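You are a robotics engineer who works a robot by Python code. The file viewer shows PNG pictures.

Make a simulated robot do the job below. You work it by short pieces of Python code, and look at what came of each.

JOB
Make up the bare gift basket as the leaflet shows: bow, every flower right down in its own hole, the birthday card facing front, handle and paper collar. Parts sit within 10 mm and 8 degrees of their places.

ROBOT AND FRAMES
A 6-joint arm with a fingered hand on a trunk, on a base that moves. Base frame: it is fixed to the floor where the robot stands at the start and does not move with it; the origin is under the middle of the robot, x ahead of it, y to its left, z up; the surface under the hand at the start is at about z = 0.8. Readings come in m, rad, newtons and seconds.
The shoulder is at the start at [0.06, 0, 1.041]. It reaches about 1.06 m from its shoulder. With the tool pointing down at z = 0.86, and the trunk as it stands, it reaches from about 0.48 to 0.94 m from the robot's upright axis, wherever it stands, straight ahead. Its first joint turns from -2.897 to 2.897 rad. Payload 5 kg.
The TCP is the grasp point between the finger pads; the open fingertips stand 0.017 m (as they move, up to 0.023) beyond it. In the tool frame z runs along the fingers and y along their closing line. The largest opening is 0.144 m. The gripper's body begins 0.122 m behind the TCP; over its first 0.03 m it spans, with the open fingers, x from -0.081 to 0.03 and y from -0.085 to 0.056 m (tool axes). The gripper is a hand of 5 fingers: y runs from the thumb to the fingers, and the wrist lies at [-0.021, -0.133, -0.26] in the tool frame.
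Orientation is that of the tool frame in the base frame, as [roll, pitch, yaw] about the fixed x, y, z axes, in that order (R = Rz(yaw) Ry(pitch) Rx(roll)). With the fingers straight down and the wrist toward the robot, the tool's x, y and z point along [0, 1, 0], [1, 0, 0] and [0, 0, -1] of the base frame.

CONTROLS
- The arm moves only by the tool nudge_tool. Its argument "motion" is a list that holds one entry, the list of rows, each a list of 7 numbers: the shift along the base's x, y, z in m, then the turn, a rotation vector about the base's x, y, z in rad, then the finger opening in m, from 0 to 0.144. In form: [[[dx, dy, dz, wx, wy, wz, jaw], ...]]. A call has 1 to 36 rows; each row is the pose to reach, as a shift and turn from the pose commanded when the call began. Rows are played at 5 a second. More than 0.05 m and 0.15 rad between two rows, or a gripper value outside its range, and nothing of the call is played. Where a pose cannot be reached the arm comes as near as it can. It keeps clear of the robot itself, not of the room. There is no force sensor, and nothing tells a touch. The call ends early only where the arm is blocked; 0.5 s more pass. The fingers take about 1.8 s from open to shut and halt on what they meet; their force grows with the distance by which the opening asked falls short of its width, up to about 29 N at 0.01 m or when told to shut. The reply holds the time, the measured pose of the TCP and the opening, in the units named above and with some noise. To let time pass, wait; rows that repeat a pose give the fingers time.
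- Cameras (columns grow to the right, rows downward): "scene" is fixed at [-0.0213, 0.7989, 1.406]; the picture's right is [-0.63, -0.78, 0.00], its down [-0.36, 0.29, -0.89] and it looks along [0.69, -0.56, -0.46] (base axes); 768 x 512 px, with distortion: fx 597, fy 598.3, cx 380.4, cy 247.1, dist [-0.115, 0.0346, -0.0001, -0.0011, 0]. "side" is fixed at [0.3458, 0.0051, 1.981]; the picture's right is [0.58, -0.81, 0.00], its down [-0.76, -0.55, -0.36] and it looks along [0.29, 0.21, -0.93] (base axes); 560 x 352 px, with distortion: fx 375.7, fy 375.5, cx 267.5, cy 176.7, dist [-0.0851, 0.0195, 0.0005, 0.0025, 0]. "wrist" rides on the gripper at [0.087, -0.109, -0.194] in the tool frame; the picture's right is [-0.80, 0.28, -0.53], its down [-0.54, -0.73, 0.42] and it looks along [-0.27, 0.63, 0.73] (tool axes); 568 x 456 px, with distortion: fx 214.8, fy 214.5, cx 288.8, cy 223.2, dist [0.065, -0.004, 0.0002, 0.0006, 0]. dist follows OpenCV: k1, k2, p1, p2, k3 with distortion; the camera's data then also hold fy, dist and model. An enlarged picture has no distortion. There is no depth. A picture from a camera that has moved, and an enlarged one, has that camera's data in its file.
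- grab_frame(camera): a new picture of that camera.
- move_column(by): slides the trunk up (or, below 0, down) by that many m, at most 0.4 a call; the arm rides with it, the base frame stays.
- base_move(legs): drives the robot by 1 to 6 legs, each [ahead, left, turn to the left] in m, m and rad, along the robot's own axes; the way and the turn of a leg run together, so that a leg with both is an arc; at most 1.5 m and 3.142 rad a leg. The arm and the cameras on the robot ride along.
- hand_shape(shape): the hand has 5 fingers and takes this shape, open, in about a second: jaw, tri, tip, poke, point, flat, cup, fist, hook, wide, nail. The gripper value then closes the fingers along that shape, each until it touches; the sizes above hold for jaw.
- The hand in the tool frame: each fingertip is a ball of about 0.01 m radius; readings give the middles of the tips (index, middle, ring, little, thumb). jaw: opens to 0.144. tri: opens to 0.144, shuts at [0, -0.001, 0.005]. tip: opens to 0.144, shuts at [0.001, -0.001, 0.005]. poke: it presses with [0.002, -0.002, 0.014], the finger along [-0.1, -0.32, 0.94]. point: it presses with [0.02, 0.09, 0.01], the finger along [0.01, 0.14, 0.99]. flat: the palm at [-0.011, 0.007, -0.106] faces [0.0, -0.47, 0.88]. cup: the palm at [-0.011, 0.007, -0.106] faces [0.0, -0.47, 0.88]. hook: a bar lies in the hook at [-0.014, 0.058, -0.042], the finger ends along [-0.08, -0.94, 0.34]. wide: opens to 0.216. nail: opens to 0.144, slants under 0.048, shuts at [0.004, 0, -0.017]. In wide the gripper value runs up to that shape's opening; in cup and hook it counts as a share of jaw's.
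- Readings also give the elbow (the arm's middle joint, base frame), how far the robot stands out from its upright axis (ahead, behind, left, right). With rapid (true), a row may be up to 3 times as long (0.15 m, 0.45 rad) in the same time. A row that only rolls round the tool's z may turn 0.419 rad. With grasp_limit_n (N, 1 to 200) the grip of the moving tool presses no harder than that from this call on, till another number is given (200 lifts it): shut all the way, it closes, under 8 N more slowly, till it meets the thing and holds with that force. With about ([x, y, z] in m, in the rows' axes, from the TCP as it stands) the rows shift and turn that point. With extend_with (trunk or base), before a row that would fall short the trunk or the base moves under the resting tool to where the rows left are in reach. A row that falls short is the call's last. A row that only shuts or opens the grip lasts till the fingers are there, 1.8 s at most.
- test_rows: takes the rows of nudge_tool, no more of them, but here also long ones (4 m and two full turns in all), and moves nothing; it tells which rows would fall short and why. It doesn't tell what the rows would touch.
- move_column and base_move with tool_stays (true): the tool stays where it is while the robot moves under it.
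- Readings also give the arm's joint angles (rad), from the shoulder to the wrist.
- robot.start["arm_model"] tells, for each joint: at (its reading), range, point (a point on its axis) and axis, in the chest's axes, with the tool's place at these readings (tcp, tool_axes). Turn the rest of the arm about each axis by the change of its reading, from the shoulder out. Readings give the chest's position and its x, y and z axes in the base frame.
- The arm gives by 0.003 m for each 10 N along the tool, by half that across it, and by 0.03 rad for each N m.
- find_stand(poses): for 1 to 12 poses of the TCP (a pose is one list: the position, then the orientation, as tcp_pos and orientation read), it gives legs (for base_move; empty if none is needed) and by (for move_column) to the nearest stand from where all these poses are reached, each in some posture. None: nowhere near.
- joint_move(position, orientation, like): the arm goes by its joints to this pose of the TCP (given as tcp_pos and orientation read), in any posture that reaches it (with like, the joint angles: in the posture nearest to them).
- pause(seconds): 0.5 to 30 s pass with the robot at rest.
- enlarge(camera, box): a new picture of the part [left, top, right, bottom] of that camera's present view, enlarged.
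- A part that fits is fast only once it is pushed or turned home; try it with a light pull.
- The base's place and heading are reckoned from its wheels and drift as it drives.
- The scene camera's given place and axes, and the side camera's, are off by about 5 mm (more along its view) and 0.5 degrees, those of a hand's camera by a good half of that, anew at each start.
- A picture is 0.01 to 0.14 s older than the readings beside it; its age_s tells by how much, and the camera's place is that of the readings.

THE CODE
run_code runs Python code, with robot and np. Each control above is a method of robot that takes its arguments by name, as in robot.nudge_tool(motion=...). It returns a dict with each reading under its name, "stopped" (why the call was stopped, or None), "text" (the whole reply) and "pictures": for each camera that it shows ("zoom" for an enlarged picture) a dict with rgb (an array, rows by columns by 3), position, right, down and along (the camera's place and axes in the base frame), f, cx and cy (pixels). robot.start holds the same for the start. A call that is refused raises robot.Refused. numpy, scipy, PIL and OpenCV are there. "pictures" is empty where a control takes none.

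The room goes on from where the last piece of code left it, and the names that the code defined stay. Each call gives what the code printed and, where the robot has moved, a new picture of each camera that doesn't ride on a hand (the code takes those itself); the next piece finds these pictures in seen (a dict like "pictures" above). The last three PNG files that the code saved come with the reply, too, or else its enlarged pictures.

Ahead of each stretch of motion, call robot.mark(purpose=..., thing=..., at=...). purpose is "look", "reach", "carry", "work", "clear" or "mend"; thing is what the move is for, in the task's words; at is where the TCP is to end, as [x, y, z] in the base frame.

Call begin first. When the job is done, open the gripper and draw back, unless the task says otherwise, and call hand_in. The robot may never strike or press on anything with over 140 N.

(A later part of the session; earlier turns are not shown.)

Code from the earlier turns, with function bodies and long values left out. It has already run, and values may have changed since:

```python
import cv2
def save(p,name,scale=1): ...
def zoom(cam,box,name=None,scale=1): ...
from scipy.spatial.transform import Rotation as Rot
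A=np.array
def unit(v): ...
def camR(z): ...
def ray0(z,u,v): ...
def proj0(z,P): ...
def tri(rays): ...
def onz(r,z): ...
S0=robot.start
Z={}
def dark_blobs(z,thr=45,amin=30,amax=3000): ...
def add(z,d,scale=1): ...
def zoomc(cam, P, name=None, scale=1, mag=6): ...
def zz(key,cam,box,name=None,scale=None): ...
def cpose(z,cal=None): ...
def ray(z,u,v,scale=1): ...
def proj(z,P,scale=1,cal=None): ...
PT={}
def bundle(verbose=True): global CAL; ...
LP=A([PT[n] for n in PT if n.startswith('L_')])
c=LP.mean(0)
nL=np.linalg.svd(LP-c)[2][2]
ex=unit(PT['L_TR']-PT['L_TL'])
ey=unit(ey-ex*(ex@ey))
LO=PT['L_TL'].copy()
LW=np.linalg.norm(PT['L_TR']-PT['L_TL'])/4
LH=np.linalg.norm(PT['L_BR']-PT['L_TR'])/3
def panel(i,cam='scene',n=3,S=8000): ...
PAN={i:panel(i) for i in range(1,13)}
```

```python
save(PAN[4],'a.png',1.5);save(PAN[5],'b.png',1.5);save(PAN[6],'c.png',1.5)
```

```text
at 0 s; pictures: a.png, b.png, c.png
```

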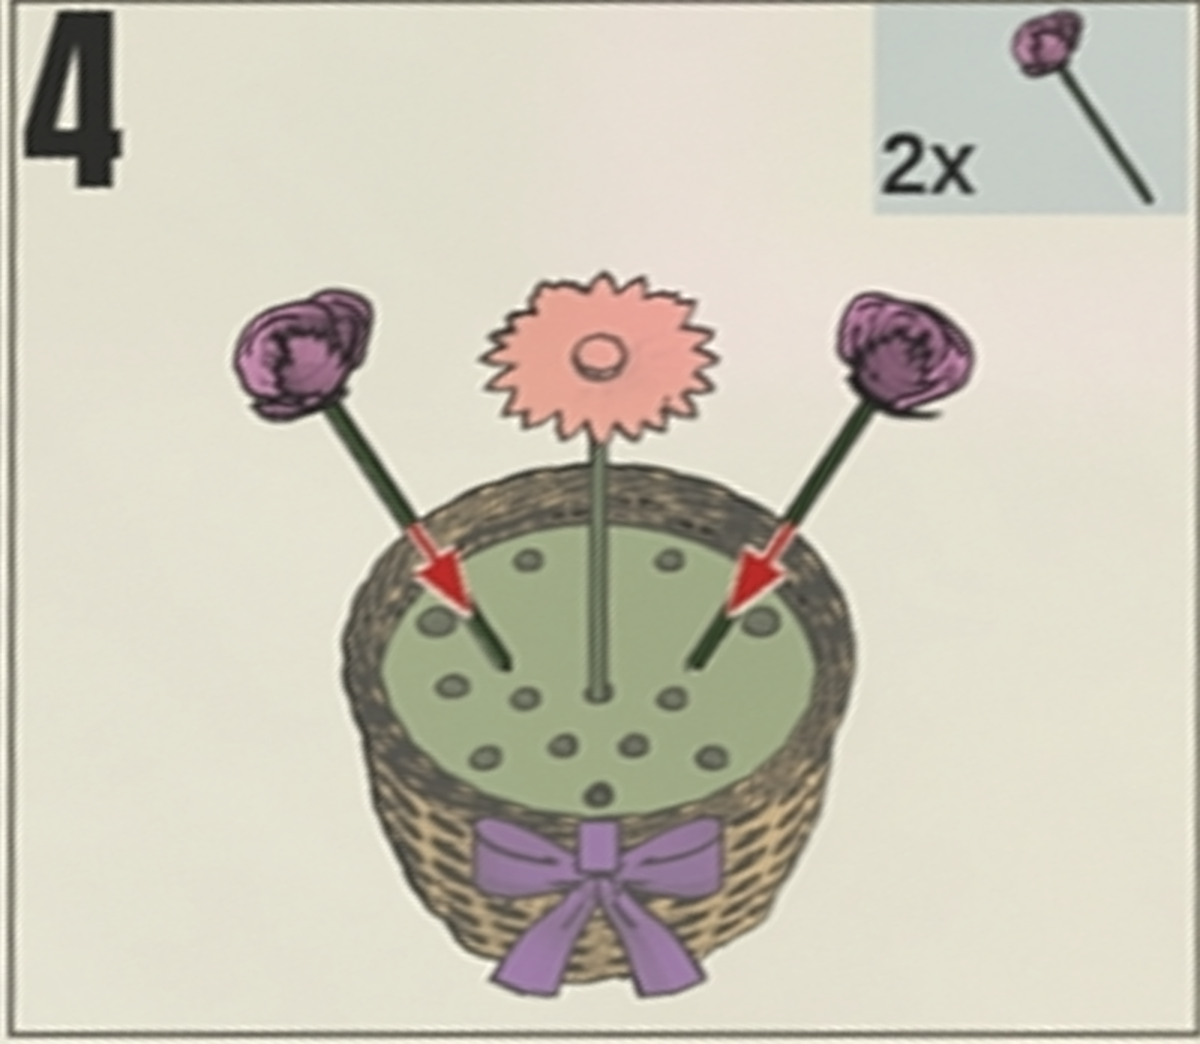

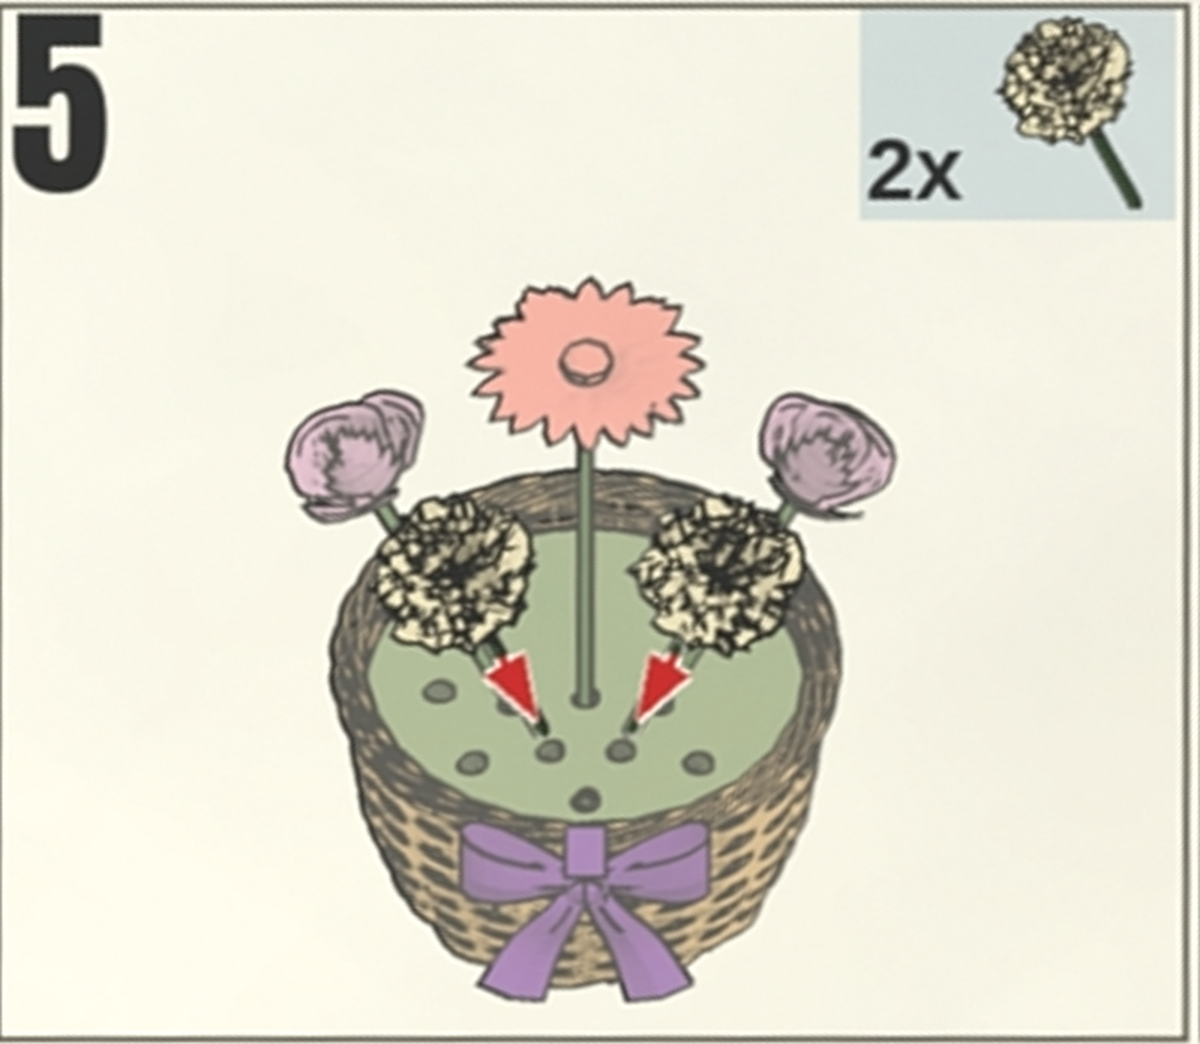

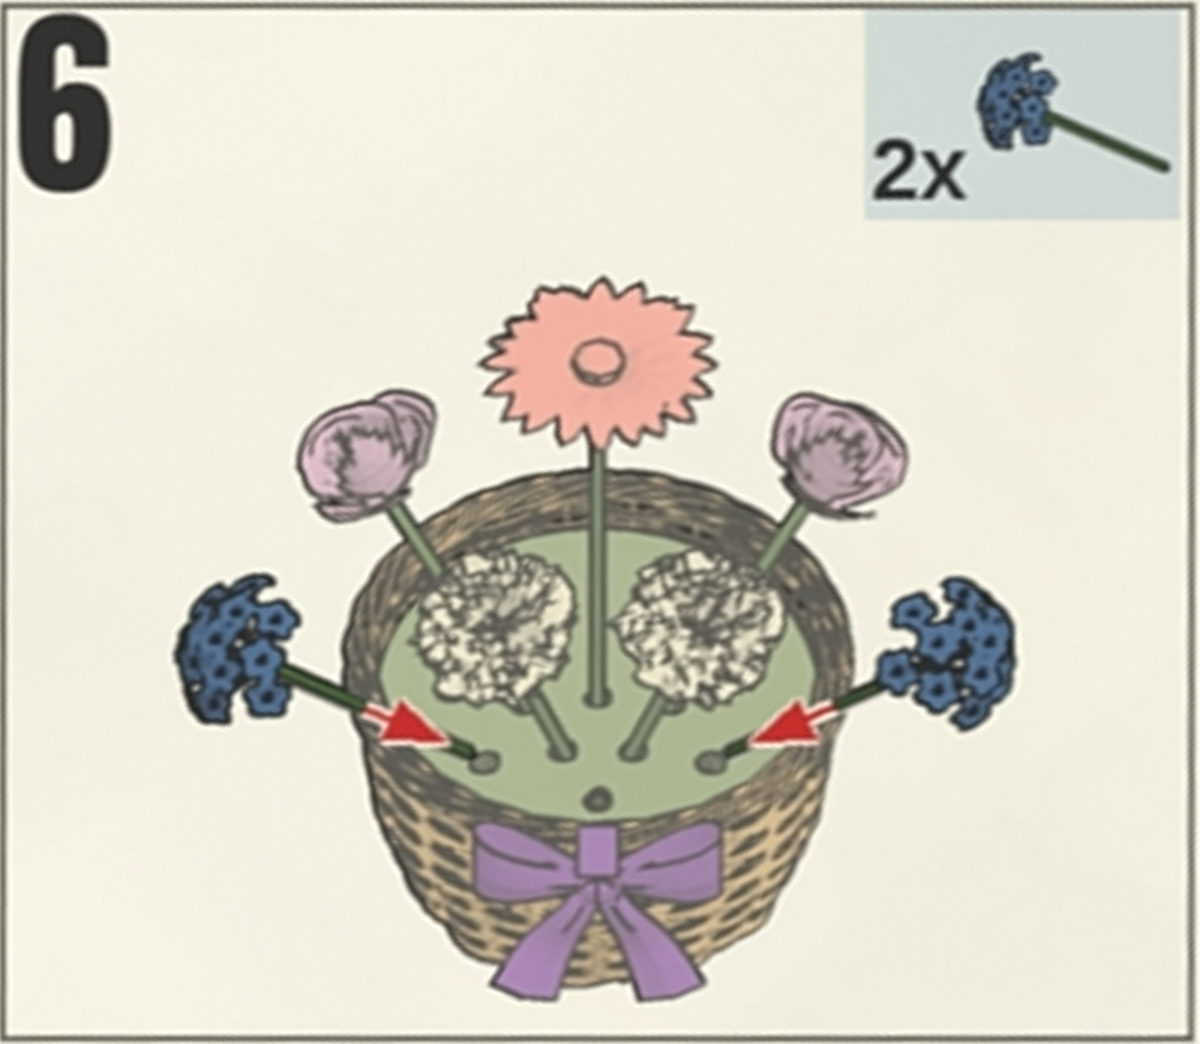

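```python
save(PAN[7],'a.png',1.5);save(PAN[8],'b.png',1.5);save(PAN[9],'c.png',1.5)
```

```text
at 0 s; pictures: a.png, b.png, c.png
```

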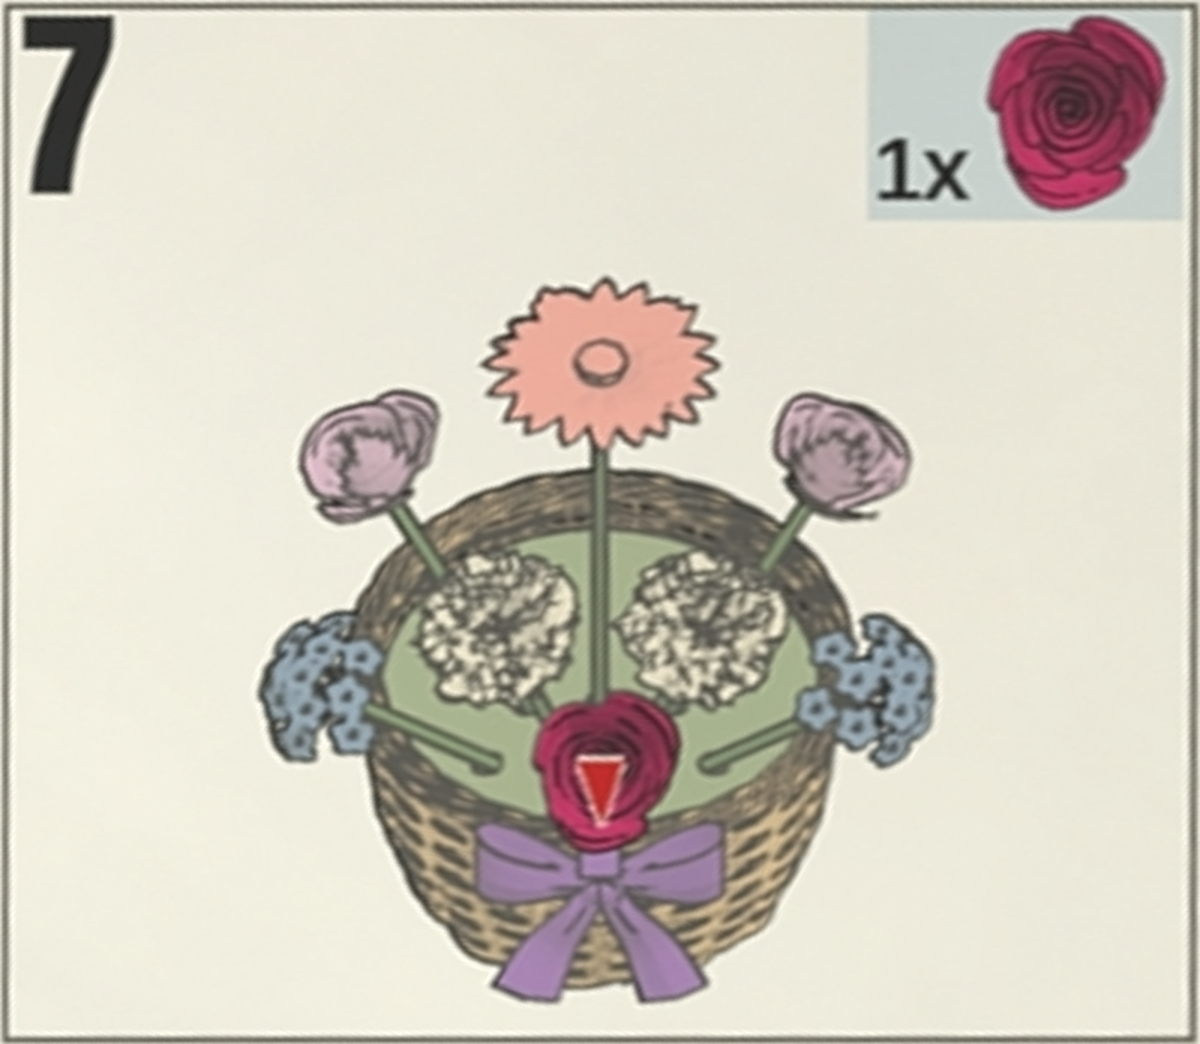

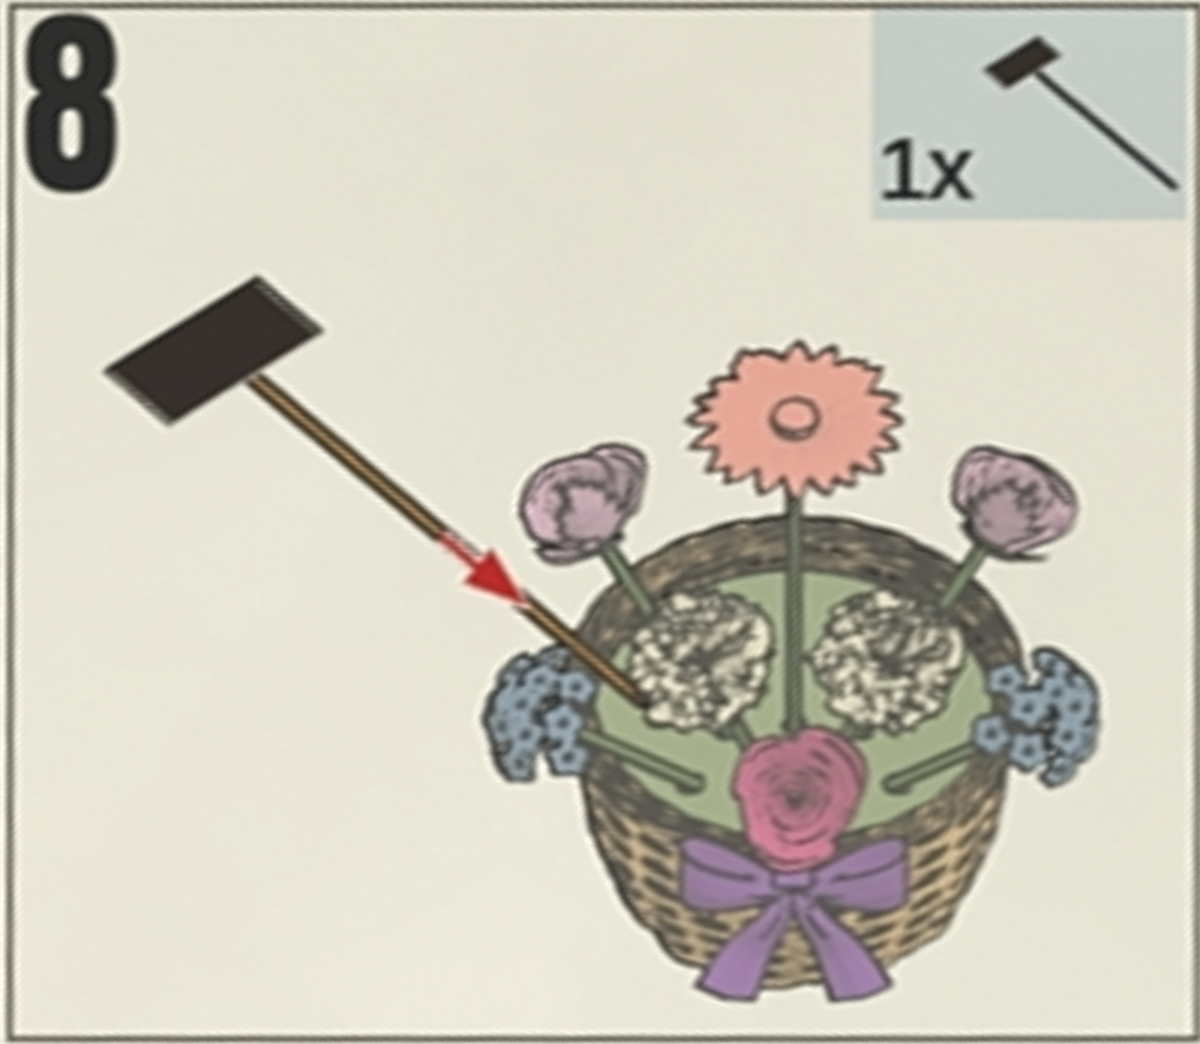

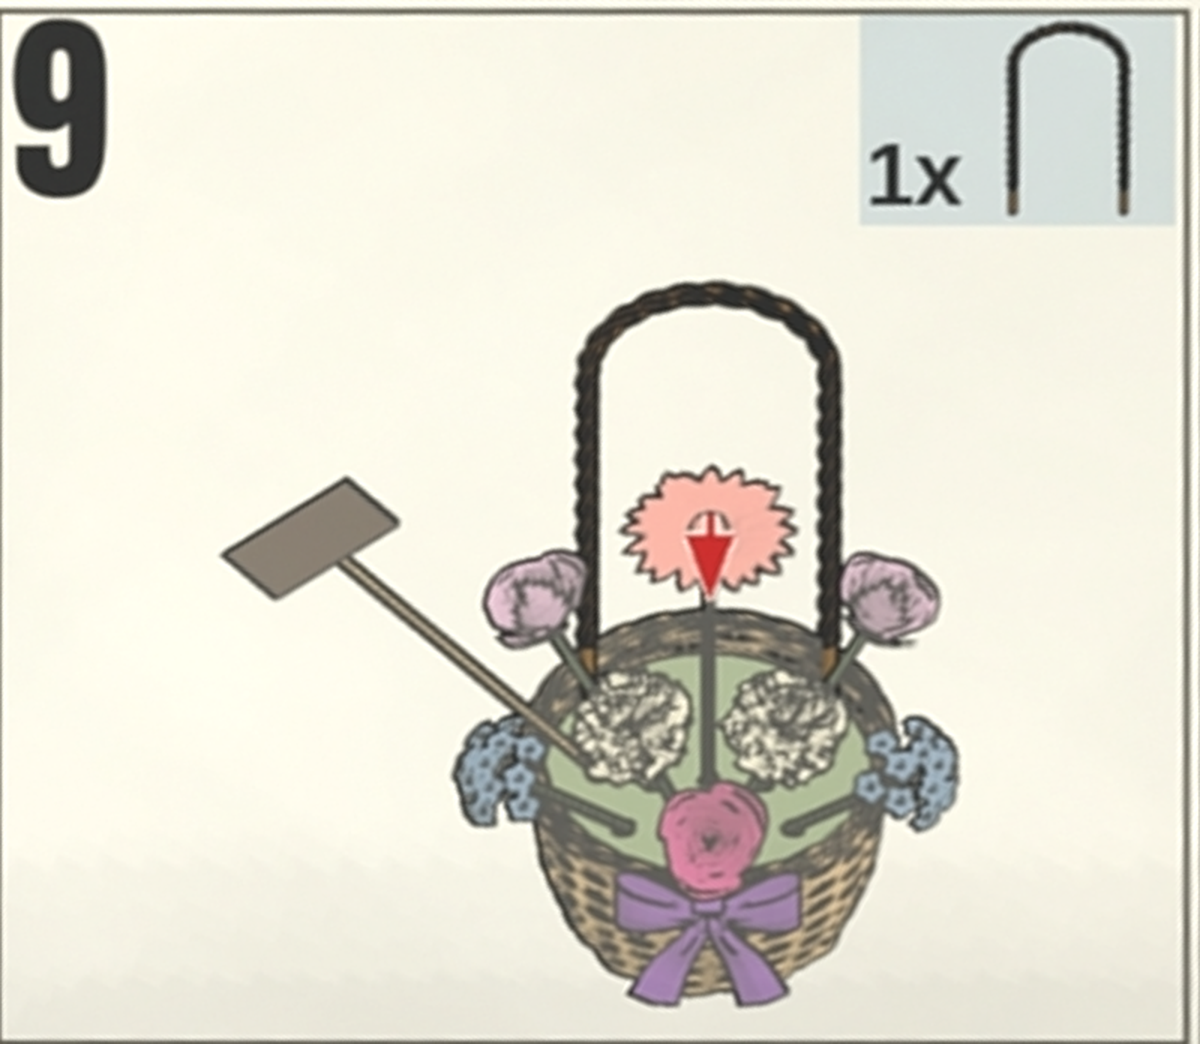

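```python
save(PAN[2],'a.png',1.5);save(PAN[3],'b.png',1.5);save(PAN[10],'c.png',1.5)
```

```text
at 0 s; pictures: a.png, b.png, c.png
```

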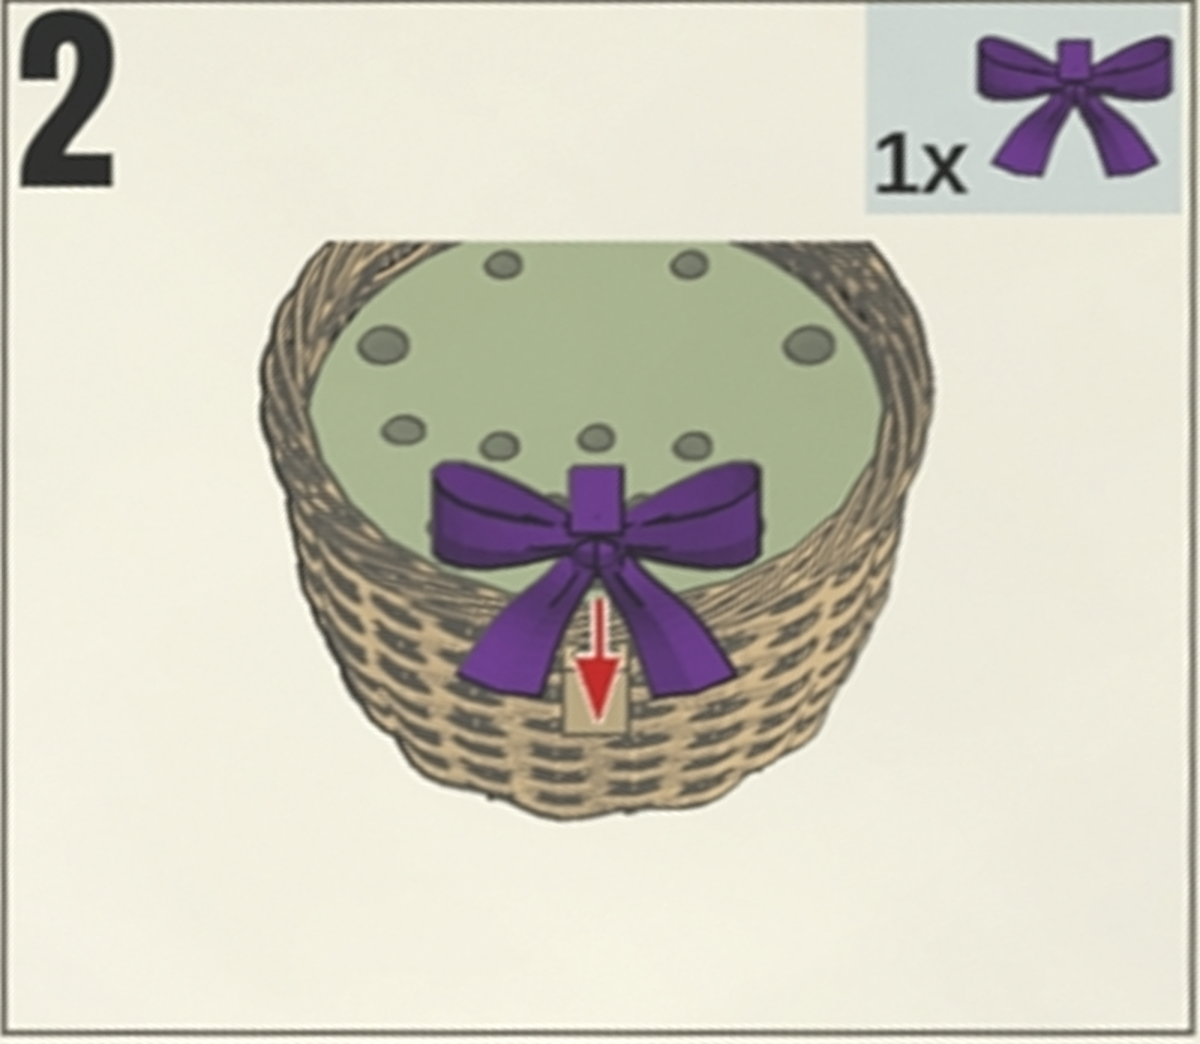

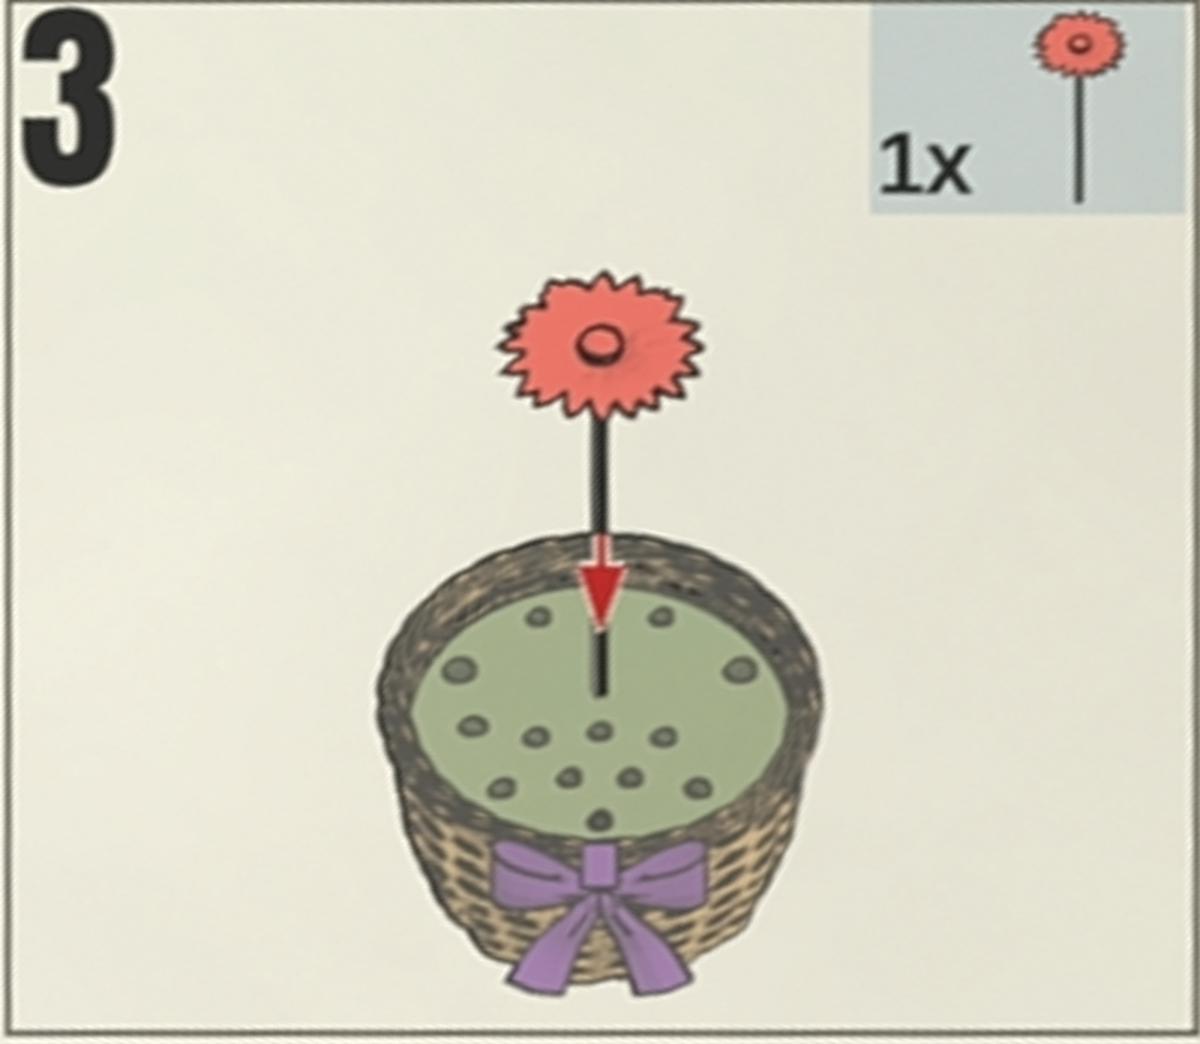

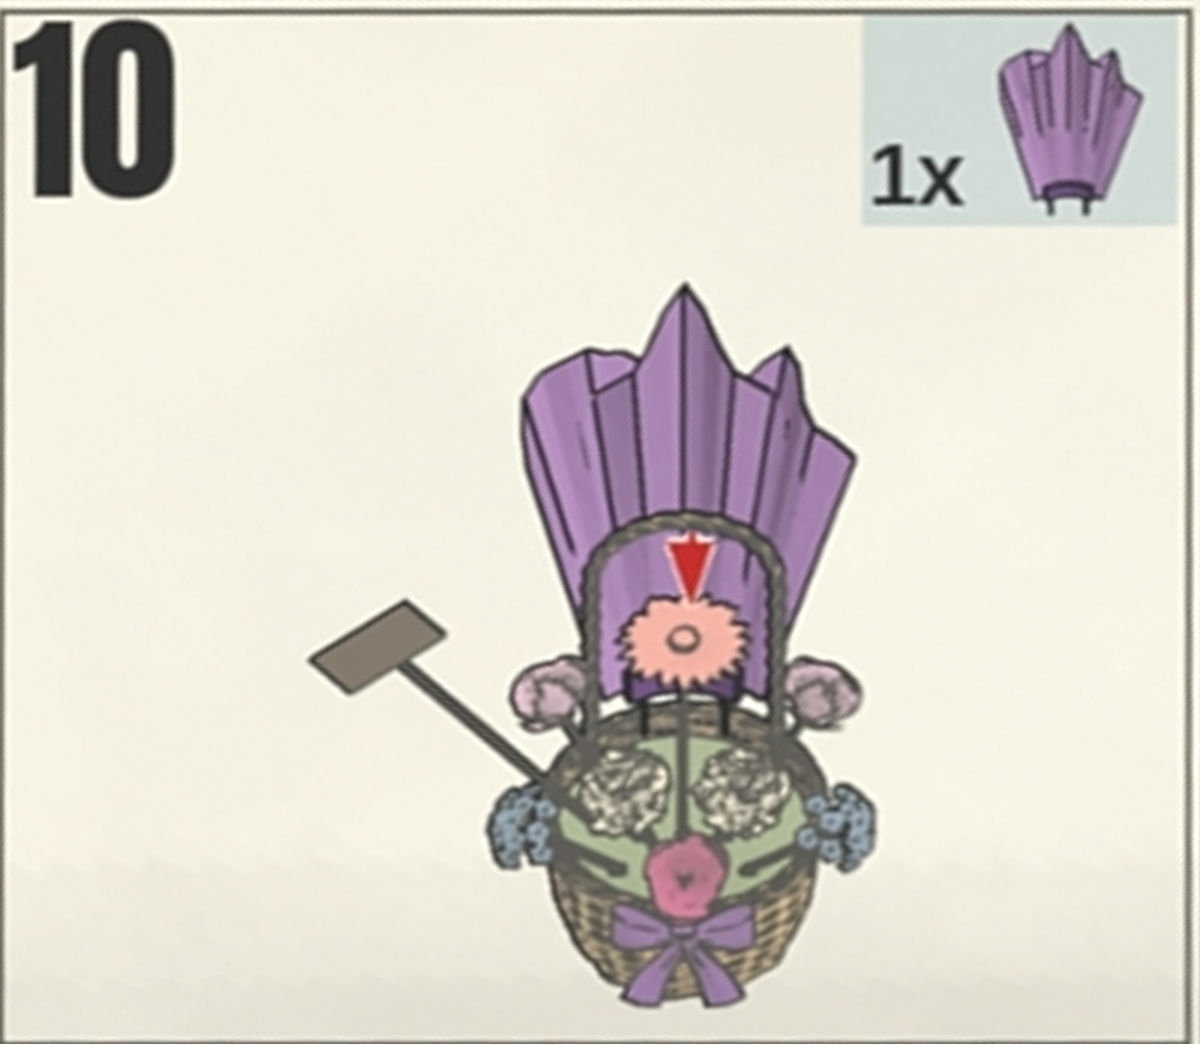

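```python
HN=['cL','cR','hL','hR','card','pL','ger','pR','wL','wR','bL','bR','red']
def basket_frame():
    global BY,BX,BO,BR
    d=sum(PT[a]-PT[b] for a,b in [('cL','cR'),('hL','hR'),('pL','pR'),('wL','wR'),('bL','bR')]); d[2]=0
    BY=unit(d); BX=np.cross(BY,[0,0,1]); BO=PT['ger'].copy(); BR=np.stack([BX,BY,[0,0,1]],1)
basket_frame(); print(np.degrees(np.arctan2(BX[1],BX[0])),BO)
HL={n:(PT[n]-BO)@BR for n in HN}
for n in HN: print(n,HL[n]*1000)
p1=dict(cL=(328,270),cR=(460,270.5),hL=(243,327.5),hR=(545.5,328),card=(257.5,388),pL=(325.5,399),ger=(394,393.5),pR=(462,399.5),wL=(361,443.5),wR=(426.5,443.5),bL=(288.5,454.5),bR=(499,454.5),red=(394,489.5))
M=A([[HL[n][0],HL[n][1],1] for n in HN]); sol=np.linalg.lstsq(M,A([p1[n] for n in HN]),rcond=None)[0]; print(sol,np.degrees(np.arcsin(sol[0,1]/sol[1,0])))
save(PAN[12][280:690,60:740],'a.png',2)
zz('sc_f1','scene',[180,285,308,400],'b.png');zz('sc_f2','scene',[265,190,455,330],'c.png')
```

```text
15.86236328688557 [0.695  0.0005 0.877 ]
cL [60.0231 23.9117 -0.0166]
cR [ 60.0153 -23.9372  -0.0152]
hL [32.1297 54.7471 -0.0129]
hR [ 32.1895 -54.8158  -0.0087]
card [ 2.7783 49.4011 -0.01  ]
pL [-2.8774 24.8156 -0.0061]
ger [0. 0. 0.]
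pR [ -2.877  -24.8142   0.006 ]
wL [-24.2291  11.8467  -0.0134]
wR [-24.2875 -11.842    0.0099]
bL [-29.8095  38.1454  -0.0054]
bR [-29.8033 -38.1896   0.0081]
red [-46.684   -0.0223  -0.0054]
[[    3.0039 -2052.3774]
 [-2759.1666    -3.5585]
 [  393.8692   393.5541]] 48.05952450612589
at 0 s; pictures: a.png, b.png, c.png
```

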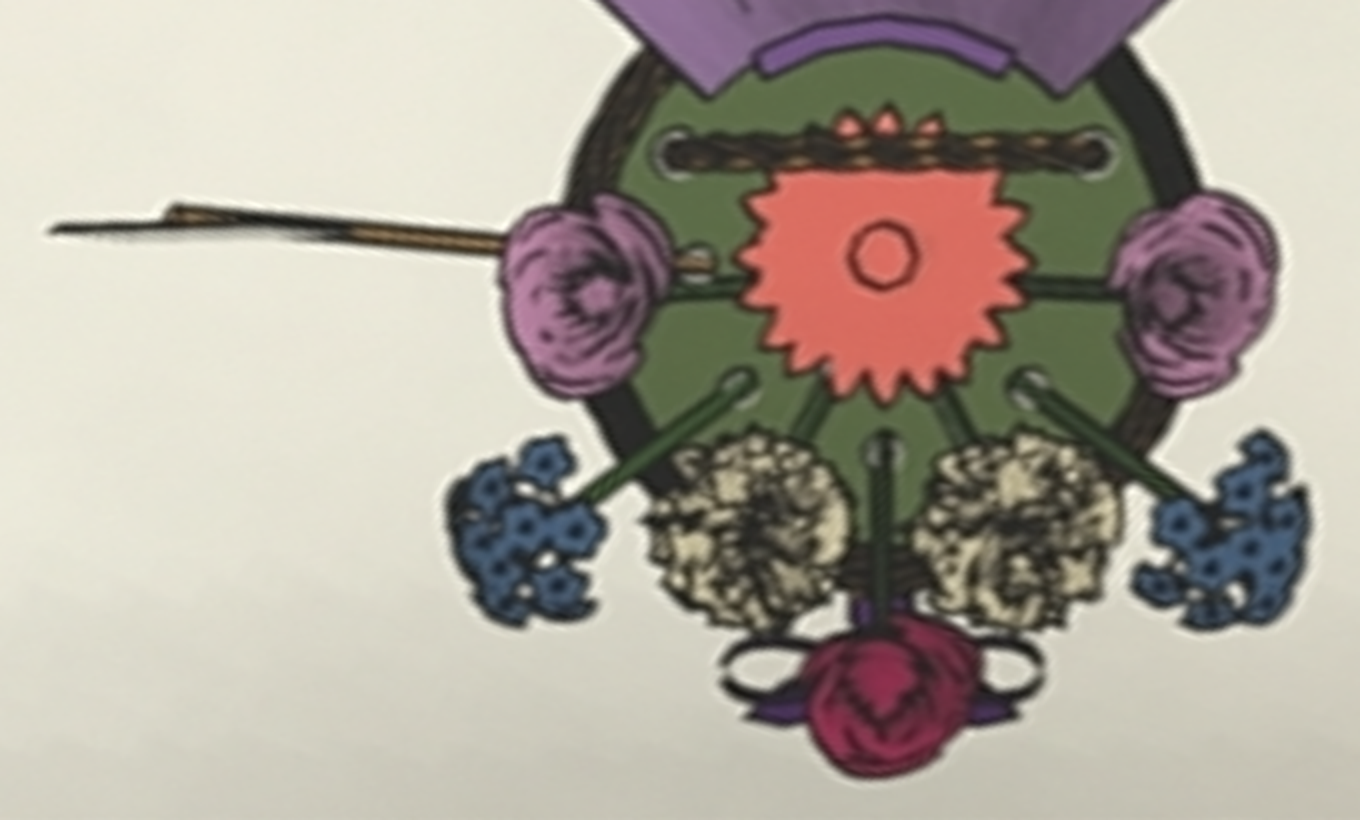

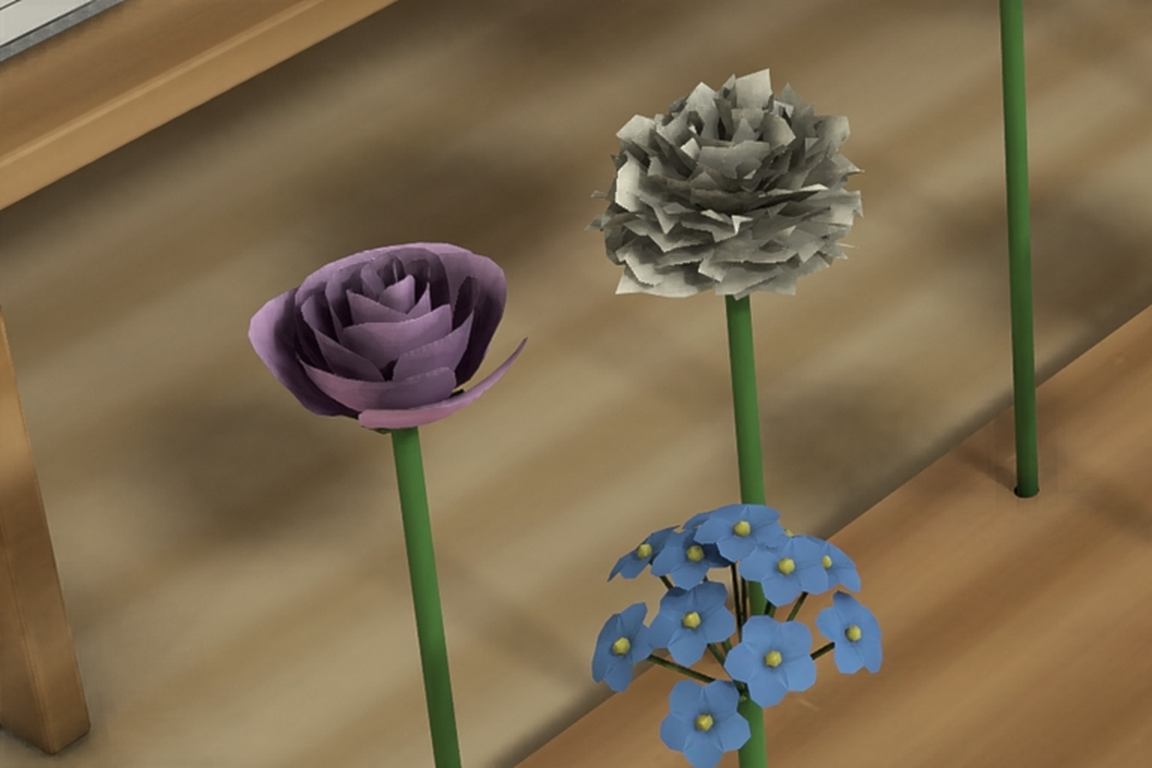

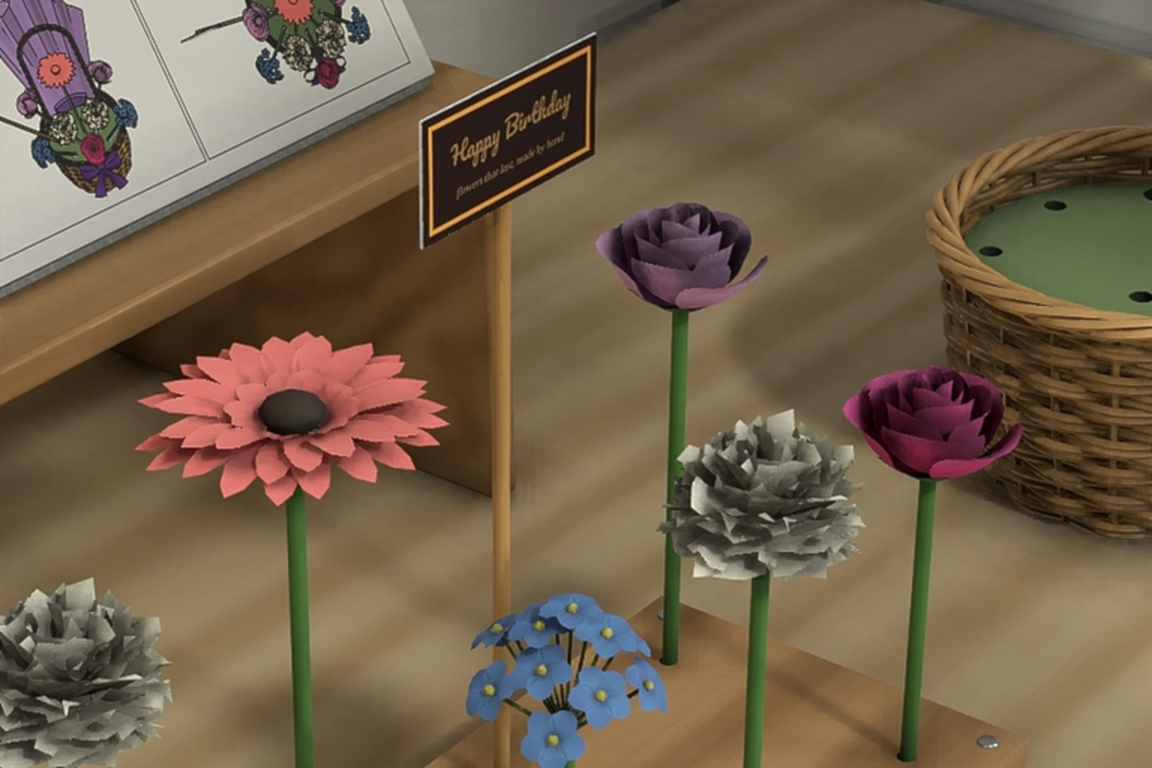

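```python
AM=S0['arm_model']; q0=A(AM['at']); JR=A(AM['range']); JP=A(AM['point']); JA=A(AM['axis']); JI=[0,1,3,4,5,6]
T0=np.eye(4); T0[:3,:3]=Rot.from_matrix(A(AM['tool_axes']).T).as_matrix(); T0[:3,3]=AM['tcp']
chest=np.eye(4); chest[:3,:3]=Rot.from_matrix(A(S0['chest axes']).T).as_matrix(); chest[:3,3]=S0['chest position']
def rod(a,t):
    K=A([[0,-a[2],a[1]],[a[2],0,-a[0]],[-a[1],a[0],0]]); return np.eye(3)+np.sin(t)*K+(1-np.cos(t))*K@K
JAu=[unit(a) if np.linalg.norm(a)>0 else a for a in JA]
def fk(q,ch=None,pts=False):
    T=(chest if ch is None else ch).copy(); P=[];Ax=[]
    for i in JI:
        P.append(T[:3,:3]@JP[i]+T[:3,3]); Ax.append(T[:3,:3]@JAu[i])
        E=np.eye(4); E[:3,:3]=rod(JAu[i],q[i]-q0[i]); E[:3,3]=JP[i]-E[:3,:3]@JP[i]; T=T@E
    T=T@T0
    return (T,A(P),A(Ax)) if pts else T
def ik(p,R,q,ch=None,it=60):
    q=A(q,float).copy()
    for k in range(it):
        T,P,Ax=fk(q,ch,True)
        e=np.r_[p-T[:3,3],0.3*Rot.from_matrix(R@T[:3,:3].T).as_rotvec()]
        if np.linalg.norm(e)<2e-5: break
        J=np.r_[np.cross(Ax,T[:3,3]-P).T,0.3*Ax.T]
        d=J.T@np.linalg.solve(J@J.T+1e-4*np.eye(6),e); m=np.abs(d).max()
        if m>0.4: d*=0.4/m
        q[JI]+=d; q=np.clip(q,JR[:,0],JR[:,1])
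    return q,float(np.linalg.norm(e))
T,P,Ax=fk(q0,pts=True); print(T,P)
def height_on(z,u,v,base,scale):
    o,d=ray(z,u,v,scale); Pn,e=tri([(o,d),(base,A([0,0,1.]))]); return round(Pn[2],4),round(e[0]*2,4)
f1,f2=Z['sc_f1'],Z['sc_f2']
print('ger centre',height_on(f2,293,408,PT['k_ger'],1.5))
print('p2 top,bottom',height_on(f2,683,212,PT['k_p2'],1.5),height_on(f2,680,300,PT['k_p2'],1.5))
print('red top,bottom',height_on(f2,933,378,PT['k_red'],1.5),height_on(f2,928,470,PT['k_red'],1.5))
print('w2 centre',height_on(f2,765,497,PT['k_w2'],1.5),'b2 top',height_on(f2,571,607,PT['k_b2'],1.5))
print('p1 top,bottom',height_on(f1,390,265,PT['k_p1'],1.5),height_on(f1,403,412,PT['k_p1'],1.5))
print('w1 centre',height_on(f1,727,188,PT['k_w1'],1.5),'b1 top/base',height_on(f1,741,528,PT['k_b1'],1.5),height_on(f1,746,693,PT['k_b1'],1.5))
print('card',height_on(f2,502,205,PT['k_card'],1.5),height_on(f2,510,78,PT['k_card'],1.5))
zz('wr_p','wrist',[205,235,285,299],'a.png')
z=zoomc('scene',[0.59,-0.235,0.87],'b.png',1.5,mag=9); Z['sc_bow']=z
z=zoomc('side',[0.59,-0.235,0.87],'c.png',2,mag=10); Z['si_bow']=z
```

```text
[[-0.      1.      0.0001  0.5251]
 [ 1.      0.      0.0001 -0.0062]
 [ 0.0001  0.0001 -1.      1.1402]
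 [ 0.      0.      0.      1.    ]] [[ 0.0607 -0.0002  0.8698]
 [ 0.0608 -0.0002  1.0415]
 [-0.0188  0.0063  1.3883]
 [ 0.1143 -0.0046  1.4188]
 [ 0.3918 -0.0275  1.4004]
 [ 0.4339 -0.0275  1.3445]]
ger centre (np.float64(1.0011), 0.0052)
p2 top,bottom (np.float64(0.9918), 0.005) (np.float64(0.9626), 0.004)
red top,bottom (np.float64(0.9647), 0.0038) (np.float64(0.9345), 0.0033)
w2 centre (np.float64(0.9657), 0.0046) b2 top (np.float64(0.9745), 0.0054)
p1 top,bottom (np.float64(0.9918), 0.0051) (np.float64(0.9586), 0.0033)
w1 centre (np.float64(0.964), 0.0034) b1 top/base (np.float64(0.9731), 0.005) (np.float64(0.9364), 0.0027)
card (np.float64(1.0265), 0.0061) (np.float64(1.0638), 0.0093)
at 0 s; pictures: a.png, b.png, c.png
```

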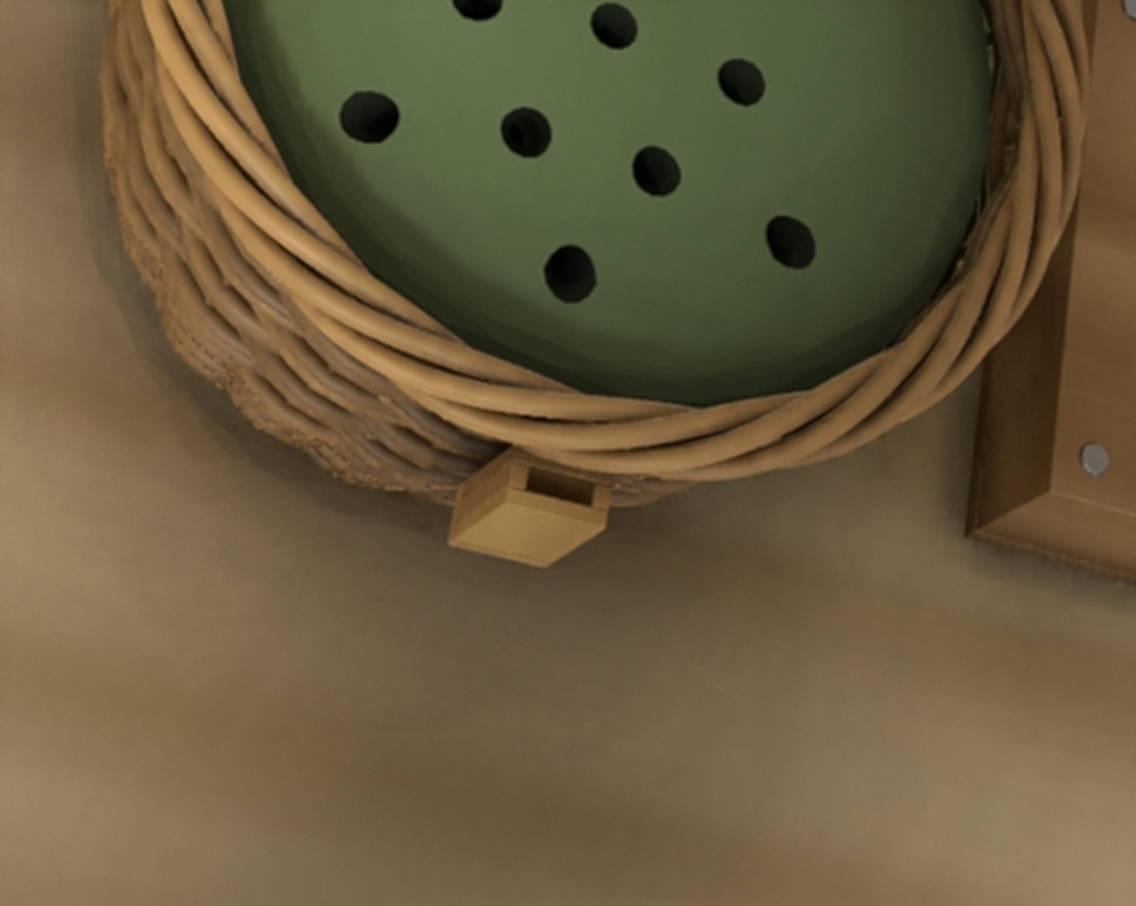

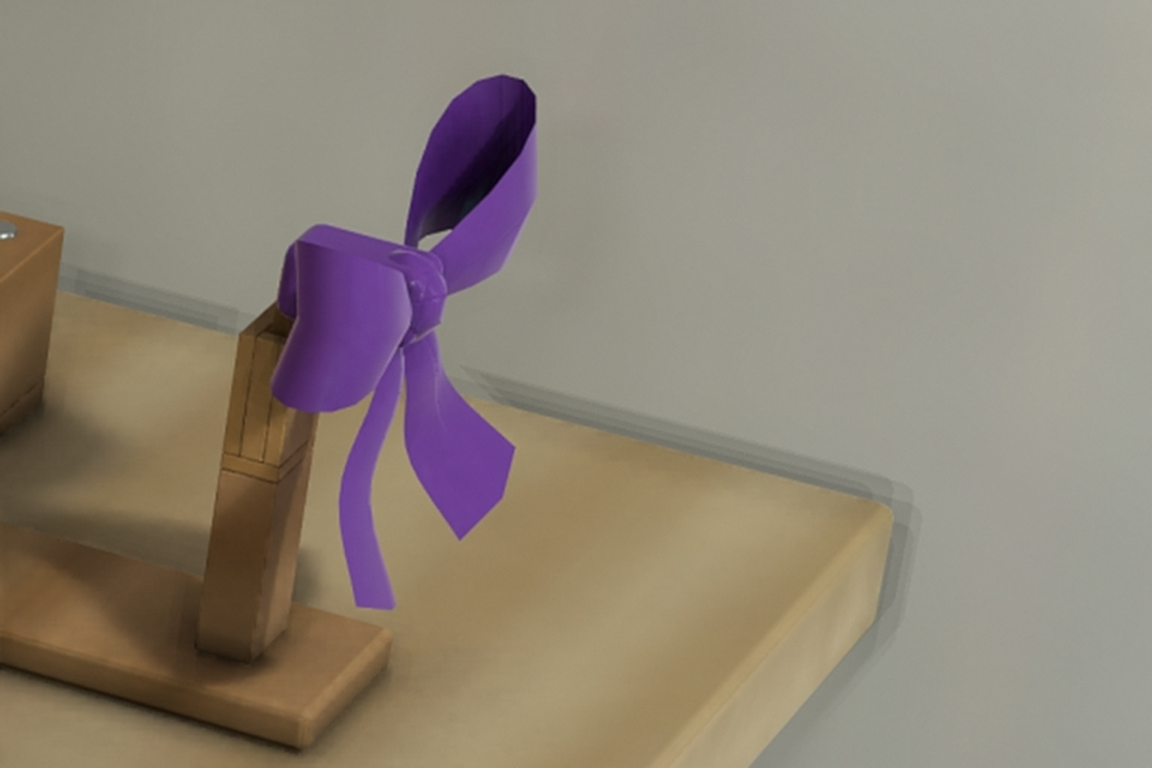

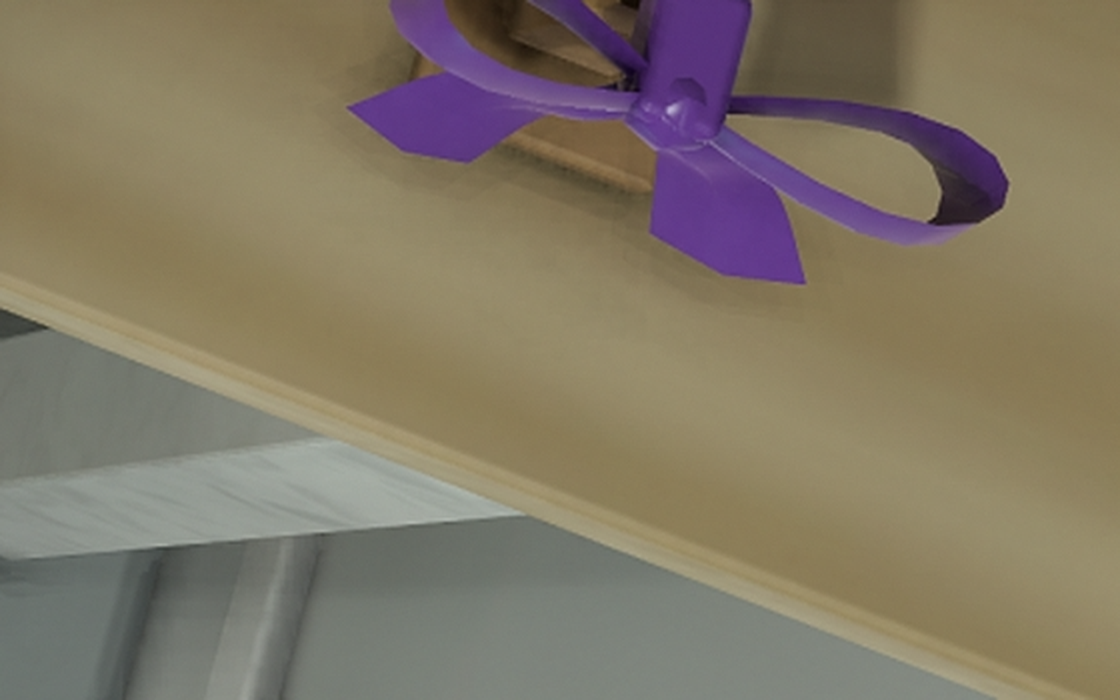

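```python
def T2(*a):
    P,e=tri([ray(z,u,v,s) for z,u,v,s in a]); return P,round(max(e)*2000,1)
wp,sb=Z['wr_p'],Z['sc_b']
PK={}
for n,a,b in [('FLt',(506,487),(927,422)),('FRt',(607,510),(963,396)),('FLb',(448,544),(920,527)),('FRb',(546,567),(953,499)),('iFL',(526,489),(927,414)),('iFR',(593,505),(946,396)),('iBL',(529,467),(910,411)),('iBR',(595,484),(929,393))]:
    P,e=T2((wp,*a,2),(sb,*b,1.5)); PK[n]=P; print(n,P,e,(P-BO)@BR*1000)
Z['si_bow']=zoomc('side',[0.635,-0.235,0.87],'c.png',2,mag=10)
Z['sc_bow']=zoomc('scene',[0.635,-0.235,0.87],'b.png',1.5,mag=10)
Z['sc_pk']=zoomc('scene',PK['FLt'],'a.png',1.5,mag=12)
```

```text
FLt [ 0.6061 -0.0159  0.8904] 1.5 [-90.014    8.5132  13.3861]
FRt [ 0.6106 -0.0323  0.8897] 2.6 [-90.0857  -8.5231  12.7402]
FLb [ 0.6047 -0.0168  0.8649] 0.0 [-91.5308   7.997  -12.02  ]
FRb [ 0.6094 -0.0331  0.8644] 0.3 [-91.4562  -8.9522 -12.5924]
iFL [ 0.6078 -0.0186  0.8905] 0.5 [-89.1021   5.4298  13.5149]
iFR [ 0.6114 -0.0294  0.8898] 0.1 [-88.6004  -5.9032  12.8633]
iBL [ 0.6114 -0.0176  0.8901] 0.3 [-85.3427   5.4462  13.0964]
iBR [ 0.6148 -0.0283  0.8895] 0.2 [-84.9395  -5.7729  12.5018]
at 0 s; pictures: c.png, b.png, a.png
```

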